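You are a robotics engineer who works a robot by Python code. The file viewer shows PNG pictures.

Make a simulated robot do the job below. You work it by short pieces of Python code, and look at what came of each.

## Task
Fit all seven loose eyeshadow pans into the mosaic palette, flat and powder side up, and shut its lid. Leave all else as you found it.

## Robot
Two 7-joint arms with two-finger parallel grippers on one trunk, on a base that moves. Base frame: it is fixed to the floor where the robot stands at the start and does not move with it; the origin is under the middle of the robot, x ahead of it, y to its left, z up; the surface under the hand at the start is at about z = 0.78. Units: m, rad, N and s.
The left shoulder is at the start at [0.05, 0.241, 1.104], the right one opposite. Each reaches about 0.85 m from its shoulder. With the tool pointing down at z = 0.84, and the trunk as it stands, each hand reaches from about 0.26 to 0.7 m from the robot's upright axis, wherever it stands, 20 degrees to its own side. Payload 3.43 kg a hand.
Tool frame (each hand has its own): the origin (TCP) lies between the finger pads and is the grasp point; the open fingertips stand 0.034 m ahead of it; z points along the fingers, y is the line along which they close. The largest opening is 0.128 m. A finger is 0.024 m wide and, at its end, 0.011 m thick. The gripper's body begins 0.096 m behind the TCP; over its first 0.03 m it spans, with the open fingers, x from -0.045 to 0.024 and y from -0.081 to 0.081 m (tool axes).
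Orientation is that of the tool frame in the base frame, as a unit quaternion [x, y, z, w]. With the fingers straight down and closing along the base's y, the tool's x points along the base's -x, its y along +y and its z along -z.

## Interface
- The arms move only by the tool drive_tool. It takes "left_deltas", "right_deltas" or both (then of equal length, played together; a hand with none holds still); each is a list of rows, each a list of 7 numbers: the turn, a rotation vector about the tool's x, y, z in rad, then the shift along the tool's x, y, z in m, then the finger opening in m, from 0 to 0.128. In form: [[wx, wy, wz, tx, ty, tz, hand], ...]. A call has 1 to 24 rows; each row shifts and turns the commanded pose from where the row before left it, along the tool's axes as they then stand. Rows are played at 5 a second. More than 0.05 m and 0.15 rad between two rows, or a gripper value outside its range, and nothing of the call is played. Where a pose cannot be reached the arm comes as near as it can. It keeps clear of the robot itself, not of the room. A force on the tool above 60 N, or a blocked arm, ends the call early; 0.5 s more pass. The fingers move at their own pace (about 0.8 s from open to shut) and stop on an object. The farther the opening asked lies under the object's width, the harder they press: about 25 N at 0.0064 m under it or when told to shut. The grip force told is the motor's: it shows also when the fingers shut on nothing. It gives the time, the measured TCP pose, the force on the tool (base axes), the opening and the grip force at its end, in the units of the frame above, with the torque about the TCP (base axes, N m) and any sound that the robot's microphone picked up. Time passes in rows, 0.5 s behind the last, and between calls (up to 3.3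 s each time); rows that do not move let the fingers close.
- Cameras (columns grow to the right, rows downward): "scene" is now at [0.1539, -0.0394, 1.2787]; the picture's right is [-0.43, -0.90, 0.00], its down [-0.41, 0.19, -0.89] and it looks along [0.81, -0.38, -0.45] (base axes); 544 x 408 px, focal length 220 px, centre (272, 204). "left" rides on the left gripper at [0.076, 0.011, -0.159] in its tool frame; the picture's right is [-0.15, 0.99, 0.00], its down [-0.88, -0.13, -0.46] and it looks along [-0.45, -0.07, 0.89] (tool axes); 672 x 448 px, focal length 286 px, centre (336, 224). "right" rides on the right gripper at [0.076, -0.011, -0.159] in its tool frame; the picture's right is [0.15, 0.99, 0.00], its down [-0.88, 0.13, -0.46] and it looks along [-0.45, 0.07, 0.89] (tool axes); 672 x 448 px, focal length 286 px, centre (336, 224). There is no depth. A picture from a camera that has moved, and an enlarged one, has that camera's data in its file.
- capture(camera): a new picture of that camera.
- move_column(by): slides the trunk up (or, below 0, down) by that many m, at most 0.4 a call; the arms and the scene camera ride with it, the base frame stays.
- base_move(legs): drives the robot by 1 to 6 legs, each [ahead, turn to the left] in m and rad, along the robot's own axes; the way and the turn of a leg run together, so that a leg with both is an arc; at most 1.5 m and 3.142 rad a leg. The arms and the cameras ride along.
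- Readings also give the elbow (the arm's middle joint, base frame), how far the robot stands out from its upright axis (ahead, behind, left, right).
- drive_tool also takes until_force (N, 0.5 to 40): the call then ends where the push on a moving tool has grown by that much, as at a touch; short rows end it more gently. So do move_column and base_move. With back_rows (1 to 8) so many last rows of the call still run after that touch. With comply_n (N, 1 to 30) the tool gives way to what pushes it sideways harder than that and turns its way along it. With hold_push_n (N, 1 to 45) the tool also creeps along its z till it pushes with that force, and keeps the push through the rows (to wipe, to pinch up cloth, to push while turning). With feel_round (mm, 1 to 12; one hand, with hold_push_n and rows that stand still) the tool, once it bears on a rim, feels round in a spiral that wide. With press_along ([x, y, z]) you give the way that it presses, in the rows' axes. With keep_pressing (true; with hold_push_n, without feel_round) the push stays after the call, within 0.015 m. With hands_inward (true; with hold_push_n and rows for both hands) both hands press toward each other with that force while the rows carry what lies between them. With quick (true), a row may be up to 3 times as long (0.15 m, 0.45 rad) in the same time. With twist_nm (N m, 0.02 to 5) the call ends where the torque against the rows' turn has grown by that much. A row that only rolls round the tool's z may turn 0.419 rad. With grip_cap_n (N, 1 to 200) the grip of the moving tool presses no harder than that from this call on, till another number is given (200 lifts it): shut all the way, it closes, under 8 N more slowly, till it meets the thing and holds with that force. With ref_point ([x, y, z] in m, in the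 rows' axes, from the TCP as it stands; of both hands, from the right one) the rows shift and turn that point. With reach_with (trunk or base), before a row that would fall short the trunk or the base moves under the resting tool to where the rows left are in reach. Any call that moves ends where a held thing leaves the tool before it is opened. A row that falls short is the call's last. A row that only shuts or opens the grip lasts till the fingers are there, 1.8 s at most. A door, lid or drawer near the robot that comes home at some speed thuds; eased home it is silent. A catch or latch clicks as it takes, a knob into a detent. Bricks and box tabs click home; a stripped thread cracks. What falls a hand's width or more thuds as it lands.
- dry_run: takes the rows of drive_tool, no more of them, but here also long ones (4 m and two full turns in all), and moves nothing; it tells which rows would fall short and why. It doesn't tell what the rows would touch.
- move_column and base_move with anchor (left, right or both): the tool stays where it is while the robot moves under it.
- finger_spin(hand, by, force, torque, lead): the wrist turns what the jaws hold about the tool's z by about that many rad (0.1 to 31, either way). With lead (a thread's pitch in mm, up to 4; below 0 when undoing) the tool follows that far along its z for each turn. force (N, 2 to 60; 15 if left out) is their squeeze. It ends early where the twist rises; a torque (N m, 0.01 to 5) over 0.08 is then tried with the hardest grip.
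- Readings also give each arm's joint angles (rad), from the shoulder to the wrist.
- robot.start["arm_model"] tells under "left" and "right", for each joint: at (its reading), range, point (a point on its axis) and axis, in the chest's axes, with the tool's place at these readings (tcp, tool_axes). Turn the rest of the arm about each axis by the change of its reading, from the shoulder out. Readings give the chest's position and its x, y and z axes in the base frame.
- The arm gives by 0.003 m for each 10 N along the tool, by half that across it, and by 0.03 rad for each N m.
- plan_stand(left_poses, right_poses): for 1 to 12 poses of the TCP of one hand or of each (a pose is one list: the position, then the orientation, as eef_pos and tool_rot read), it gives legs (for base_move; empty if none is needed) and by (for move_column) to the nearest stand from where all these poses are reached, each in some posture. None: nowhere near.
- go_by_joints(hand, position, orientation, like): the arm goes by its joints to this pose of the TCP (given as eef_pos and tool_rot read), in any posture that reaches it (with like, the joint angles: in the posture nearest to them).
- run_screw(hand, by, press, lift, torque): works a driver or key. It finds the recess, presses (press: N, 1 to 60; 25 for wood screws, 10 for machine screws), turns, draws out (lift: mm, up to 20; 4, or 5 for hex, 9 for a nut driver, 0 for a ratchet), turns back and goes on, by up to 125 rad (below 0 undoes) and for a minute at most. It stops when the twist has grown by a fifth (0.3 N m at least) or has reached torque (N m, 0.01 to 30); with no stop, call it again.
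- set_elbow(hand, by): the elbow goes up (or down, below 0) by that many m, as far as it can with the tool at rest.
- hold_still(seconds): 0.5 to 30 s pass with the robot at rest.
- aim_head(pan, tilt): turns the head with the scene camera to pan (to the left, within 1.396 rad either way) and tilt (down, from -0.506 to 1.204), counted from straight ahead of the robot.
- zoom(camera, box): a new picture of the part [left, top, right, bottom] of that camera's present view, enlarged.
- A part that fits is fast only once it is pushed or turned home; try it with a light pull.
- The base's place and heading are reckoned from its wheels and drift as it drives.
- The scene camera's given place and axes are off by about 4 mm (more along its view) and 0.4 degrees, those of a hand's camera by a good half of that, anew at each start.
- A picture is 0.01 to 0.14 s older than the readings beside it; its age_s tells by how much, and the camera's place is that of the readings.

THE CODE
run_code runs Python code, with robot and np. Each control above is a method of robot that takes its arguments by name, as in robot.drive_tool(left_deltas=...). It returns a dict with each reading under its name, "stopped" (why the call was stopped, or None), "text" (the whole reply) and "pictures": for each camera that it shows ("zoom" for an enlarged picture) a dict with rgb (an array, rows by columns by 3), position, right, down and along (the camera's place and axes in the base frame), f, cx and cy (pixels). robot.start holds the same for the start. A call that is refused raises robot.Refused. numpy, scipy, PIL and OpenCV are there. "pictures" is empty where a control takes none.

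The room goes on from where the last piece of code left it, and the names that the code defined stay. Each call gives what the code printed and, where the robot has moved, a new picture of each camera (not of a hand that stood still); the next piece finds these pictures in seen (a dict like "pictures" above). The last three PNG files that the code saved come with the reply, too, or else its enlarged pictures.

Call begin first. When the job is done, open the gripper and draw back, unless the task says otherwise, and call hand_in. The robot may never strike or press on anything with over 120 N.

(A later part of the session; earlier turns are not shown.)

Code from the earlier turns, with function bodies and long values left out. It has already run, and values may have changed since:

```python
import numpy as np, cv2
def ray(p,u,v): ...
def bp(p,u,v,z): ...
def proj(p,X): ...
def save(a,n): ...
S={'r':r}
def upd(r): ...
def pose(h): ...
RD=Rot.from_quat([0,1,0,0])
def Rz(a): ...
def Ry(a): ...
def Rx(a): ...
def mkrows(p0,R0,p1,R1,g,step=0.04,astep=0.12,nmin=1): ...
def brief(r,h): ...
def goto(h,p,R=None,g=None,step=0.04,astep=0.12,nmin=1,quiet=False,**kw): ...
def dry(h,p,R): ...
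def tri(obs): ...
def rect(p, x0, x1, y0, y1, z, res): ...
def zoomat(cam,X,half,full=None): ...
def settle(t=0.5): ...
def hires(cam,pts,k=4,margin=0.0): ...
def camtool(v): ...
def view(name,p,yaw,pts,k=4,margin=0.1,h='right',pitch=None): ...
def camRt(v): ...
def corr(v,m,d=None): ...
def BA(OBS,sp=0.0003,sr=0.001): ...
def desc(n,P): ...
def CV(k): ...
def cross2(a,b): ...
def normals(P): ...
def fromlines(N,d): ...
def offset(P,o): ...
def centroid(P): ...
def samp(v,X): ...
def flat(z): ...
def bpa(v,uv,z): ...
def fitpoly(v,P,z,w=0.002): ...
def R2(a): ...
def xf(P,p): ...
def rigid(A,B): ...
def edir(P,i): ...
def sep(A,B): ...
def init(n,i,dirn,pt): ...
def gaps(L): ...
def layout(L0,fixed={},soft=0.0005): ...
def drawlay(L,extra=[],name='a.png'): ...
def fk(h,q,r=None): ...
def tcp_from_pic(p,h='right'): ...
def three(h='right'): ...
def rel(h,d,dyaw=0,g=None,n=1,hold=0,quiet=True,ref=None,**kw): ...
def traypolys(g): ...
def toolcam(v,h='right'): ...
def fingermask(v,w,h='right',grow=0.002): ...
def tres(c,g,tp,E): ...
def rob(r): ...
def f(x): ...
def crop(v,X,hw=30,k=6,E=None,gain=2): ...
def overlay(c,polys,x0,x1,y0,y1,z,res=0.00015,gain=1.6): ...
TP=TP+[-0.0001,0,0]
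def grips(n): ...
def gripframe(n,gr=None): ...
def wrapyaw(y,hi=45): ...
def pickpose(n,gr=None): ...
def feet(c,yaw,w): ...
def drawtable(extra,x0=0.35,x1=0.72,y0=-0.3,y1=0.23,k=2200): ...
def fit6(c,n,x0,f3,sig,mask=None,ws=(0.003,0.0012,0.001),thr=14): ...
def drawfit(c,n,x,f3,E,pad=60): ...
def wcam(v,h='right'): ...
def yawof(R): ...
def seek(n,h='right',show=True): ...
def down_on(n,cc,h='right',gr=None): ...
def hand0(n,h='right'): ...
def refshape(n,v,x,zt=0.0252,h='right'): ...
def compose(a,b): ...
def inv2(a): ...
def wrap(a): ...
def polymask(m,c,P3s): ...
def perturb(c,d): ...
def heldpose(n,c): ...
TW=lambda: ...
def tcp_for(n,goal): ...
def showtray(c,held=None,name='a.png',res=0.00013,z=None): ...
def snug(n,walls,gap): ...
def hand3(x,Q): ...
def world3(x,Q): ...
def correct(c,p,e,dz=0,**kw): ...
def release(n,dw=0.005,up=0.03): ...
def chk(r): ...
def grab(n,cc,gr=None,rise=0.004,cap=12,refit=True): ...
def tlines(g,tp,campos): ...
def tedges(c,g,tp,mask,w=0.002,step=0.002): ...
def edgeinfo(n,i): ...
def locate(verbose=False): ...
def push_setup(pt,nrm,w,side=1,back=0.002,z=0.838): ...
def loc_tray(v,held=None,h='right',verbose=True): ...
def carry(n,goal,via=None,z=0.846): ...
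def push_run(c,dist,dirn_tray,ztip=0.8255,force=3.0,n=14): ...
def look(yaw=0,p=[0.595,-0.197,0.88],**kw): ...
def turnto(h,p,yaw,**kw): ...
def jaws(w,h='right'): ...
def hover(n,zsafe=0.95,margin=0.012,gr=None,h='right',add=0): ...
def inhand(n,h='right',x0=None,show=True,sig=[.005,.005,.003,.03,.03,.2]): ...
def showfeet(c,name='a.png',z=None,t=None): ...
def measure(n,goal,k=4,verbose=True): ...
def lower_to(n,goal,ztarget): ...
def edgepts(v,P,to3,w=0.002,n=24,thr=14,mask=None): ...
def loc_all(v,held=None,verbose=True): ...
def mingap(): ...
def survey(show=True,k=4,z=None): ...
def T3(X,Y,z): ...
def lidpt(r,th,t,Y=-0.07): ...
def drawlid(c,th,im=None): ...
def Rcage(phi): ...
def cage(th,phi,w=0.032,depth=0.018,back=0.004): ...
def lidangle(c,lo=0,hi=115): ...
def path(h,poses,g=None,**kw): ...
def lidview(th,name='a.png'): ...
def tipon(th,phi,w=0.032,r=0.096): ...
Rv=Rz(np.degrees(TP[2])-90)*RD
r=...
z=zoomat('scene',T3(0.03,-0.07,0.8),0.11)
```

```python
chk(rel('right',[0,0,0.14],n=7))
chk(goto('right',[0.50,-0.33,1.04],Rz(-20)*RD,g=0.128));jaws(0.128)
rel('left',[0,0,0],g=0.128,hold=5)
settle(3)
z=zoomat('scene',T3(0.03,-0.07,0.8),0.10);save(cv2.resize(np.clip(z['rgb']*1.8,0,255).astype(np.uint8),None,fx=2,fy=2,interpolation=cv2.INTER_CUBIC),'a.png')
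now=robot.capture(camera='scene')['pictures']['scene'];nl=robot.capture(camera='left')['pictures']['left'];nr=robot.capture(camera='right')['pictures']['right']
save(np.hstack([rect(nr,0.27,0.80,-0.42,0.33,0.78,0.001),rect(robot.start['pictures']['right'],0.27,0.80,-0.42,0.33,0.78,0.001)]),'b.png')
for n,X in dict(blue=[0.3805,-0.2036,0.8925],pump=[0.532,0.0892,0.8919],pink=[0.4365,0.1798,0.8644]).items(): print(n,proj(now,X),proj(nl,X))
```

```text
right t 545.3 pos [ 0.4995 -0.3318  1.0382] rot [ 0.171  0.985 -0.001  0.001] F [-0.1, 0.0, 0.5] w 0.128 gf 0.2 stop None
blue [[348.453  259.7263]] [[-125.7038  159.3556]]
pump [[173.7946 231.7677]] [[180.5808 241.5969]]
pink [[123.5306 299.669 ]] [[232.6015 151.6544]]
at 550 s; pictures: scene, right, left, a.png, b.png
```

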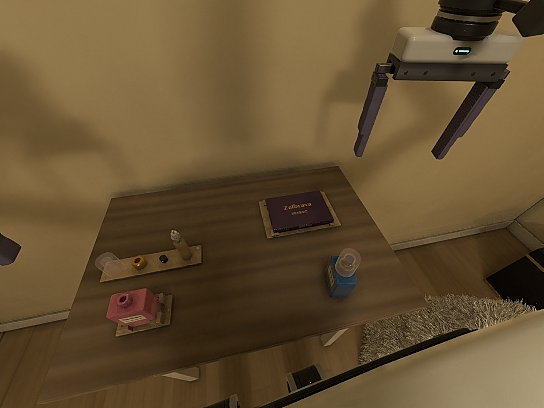

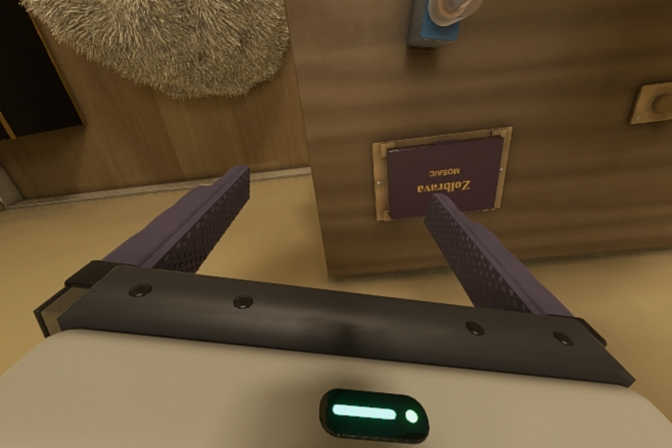

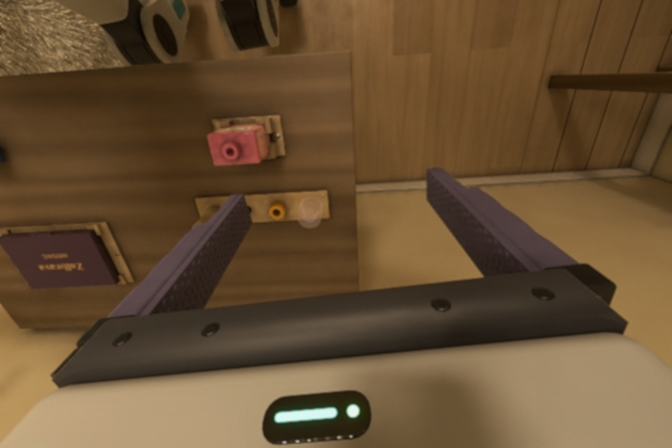

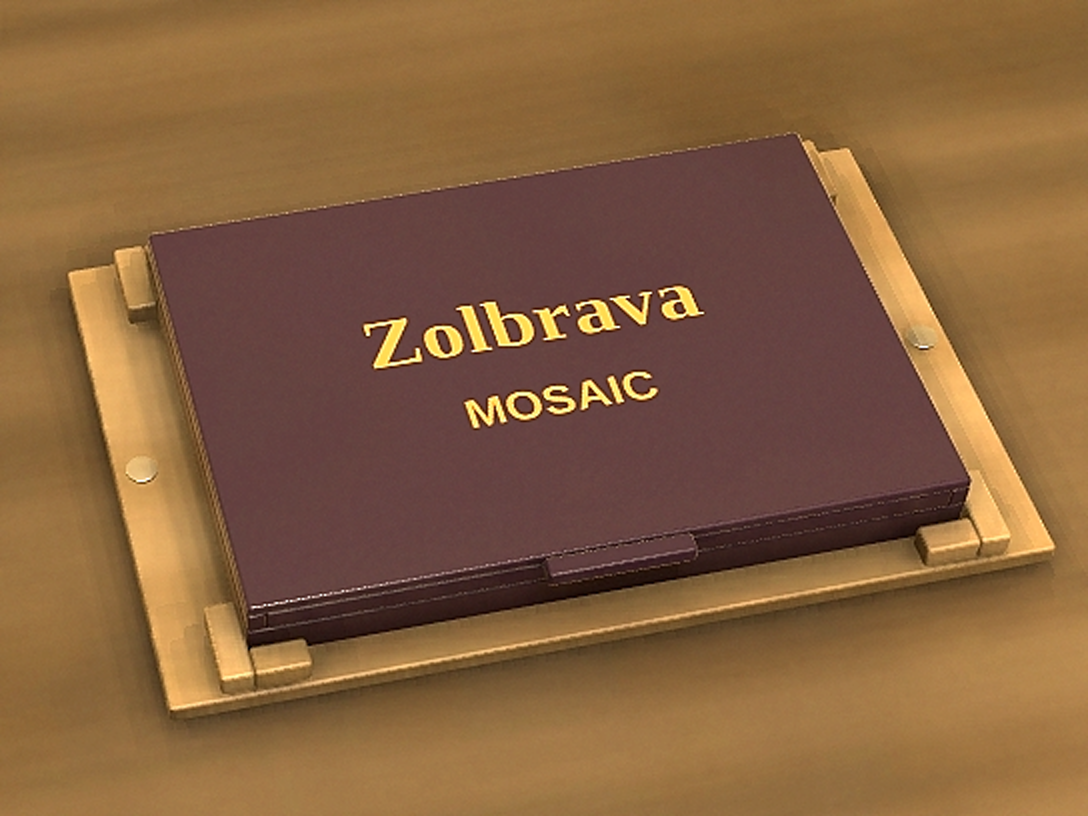

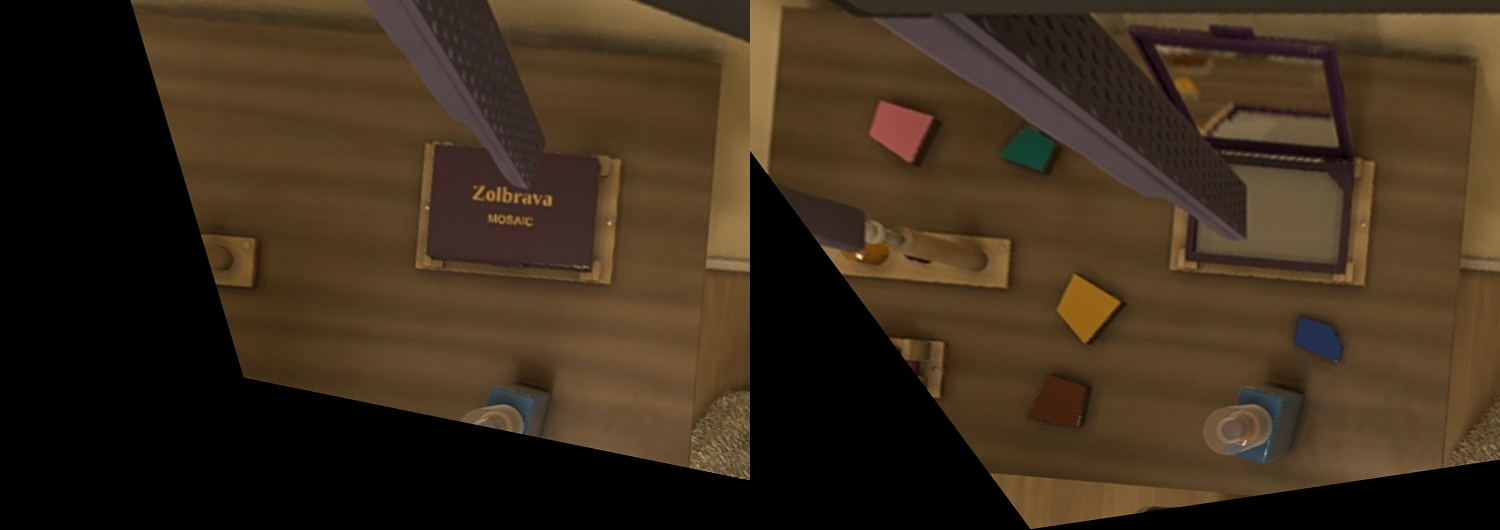

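Request:
hand_in()

```text
Handed in.
```

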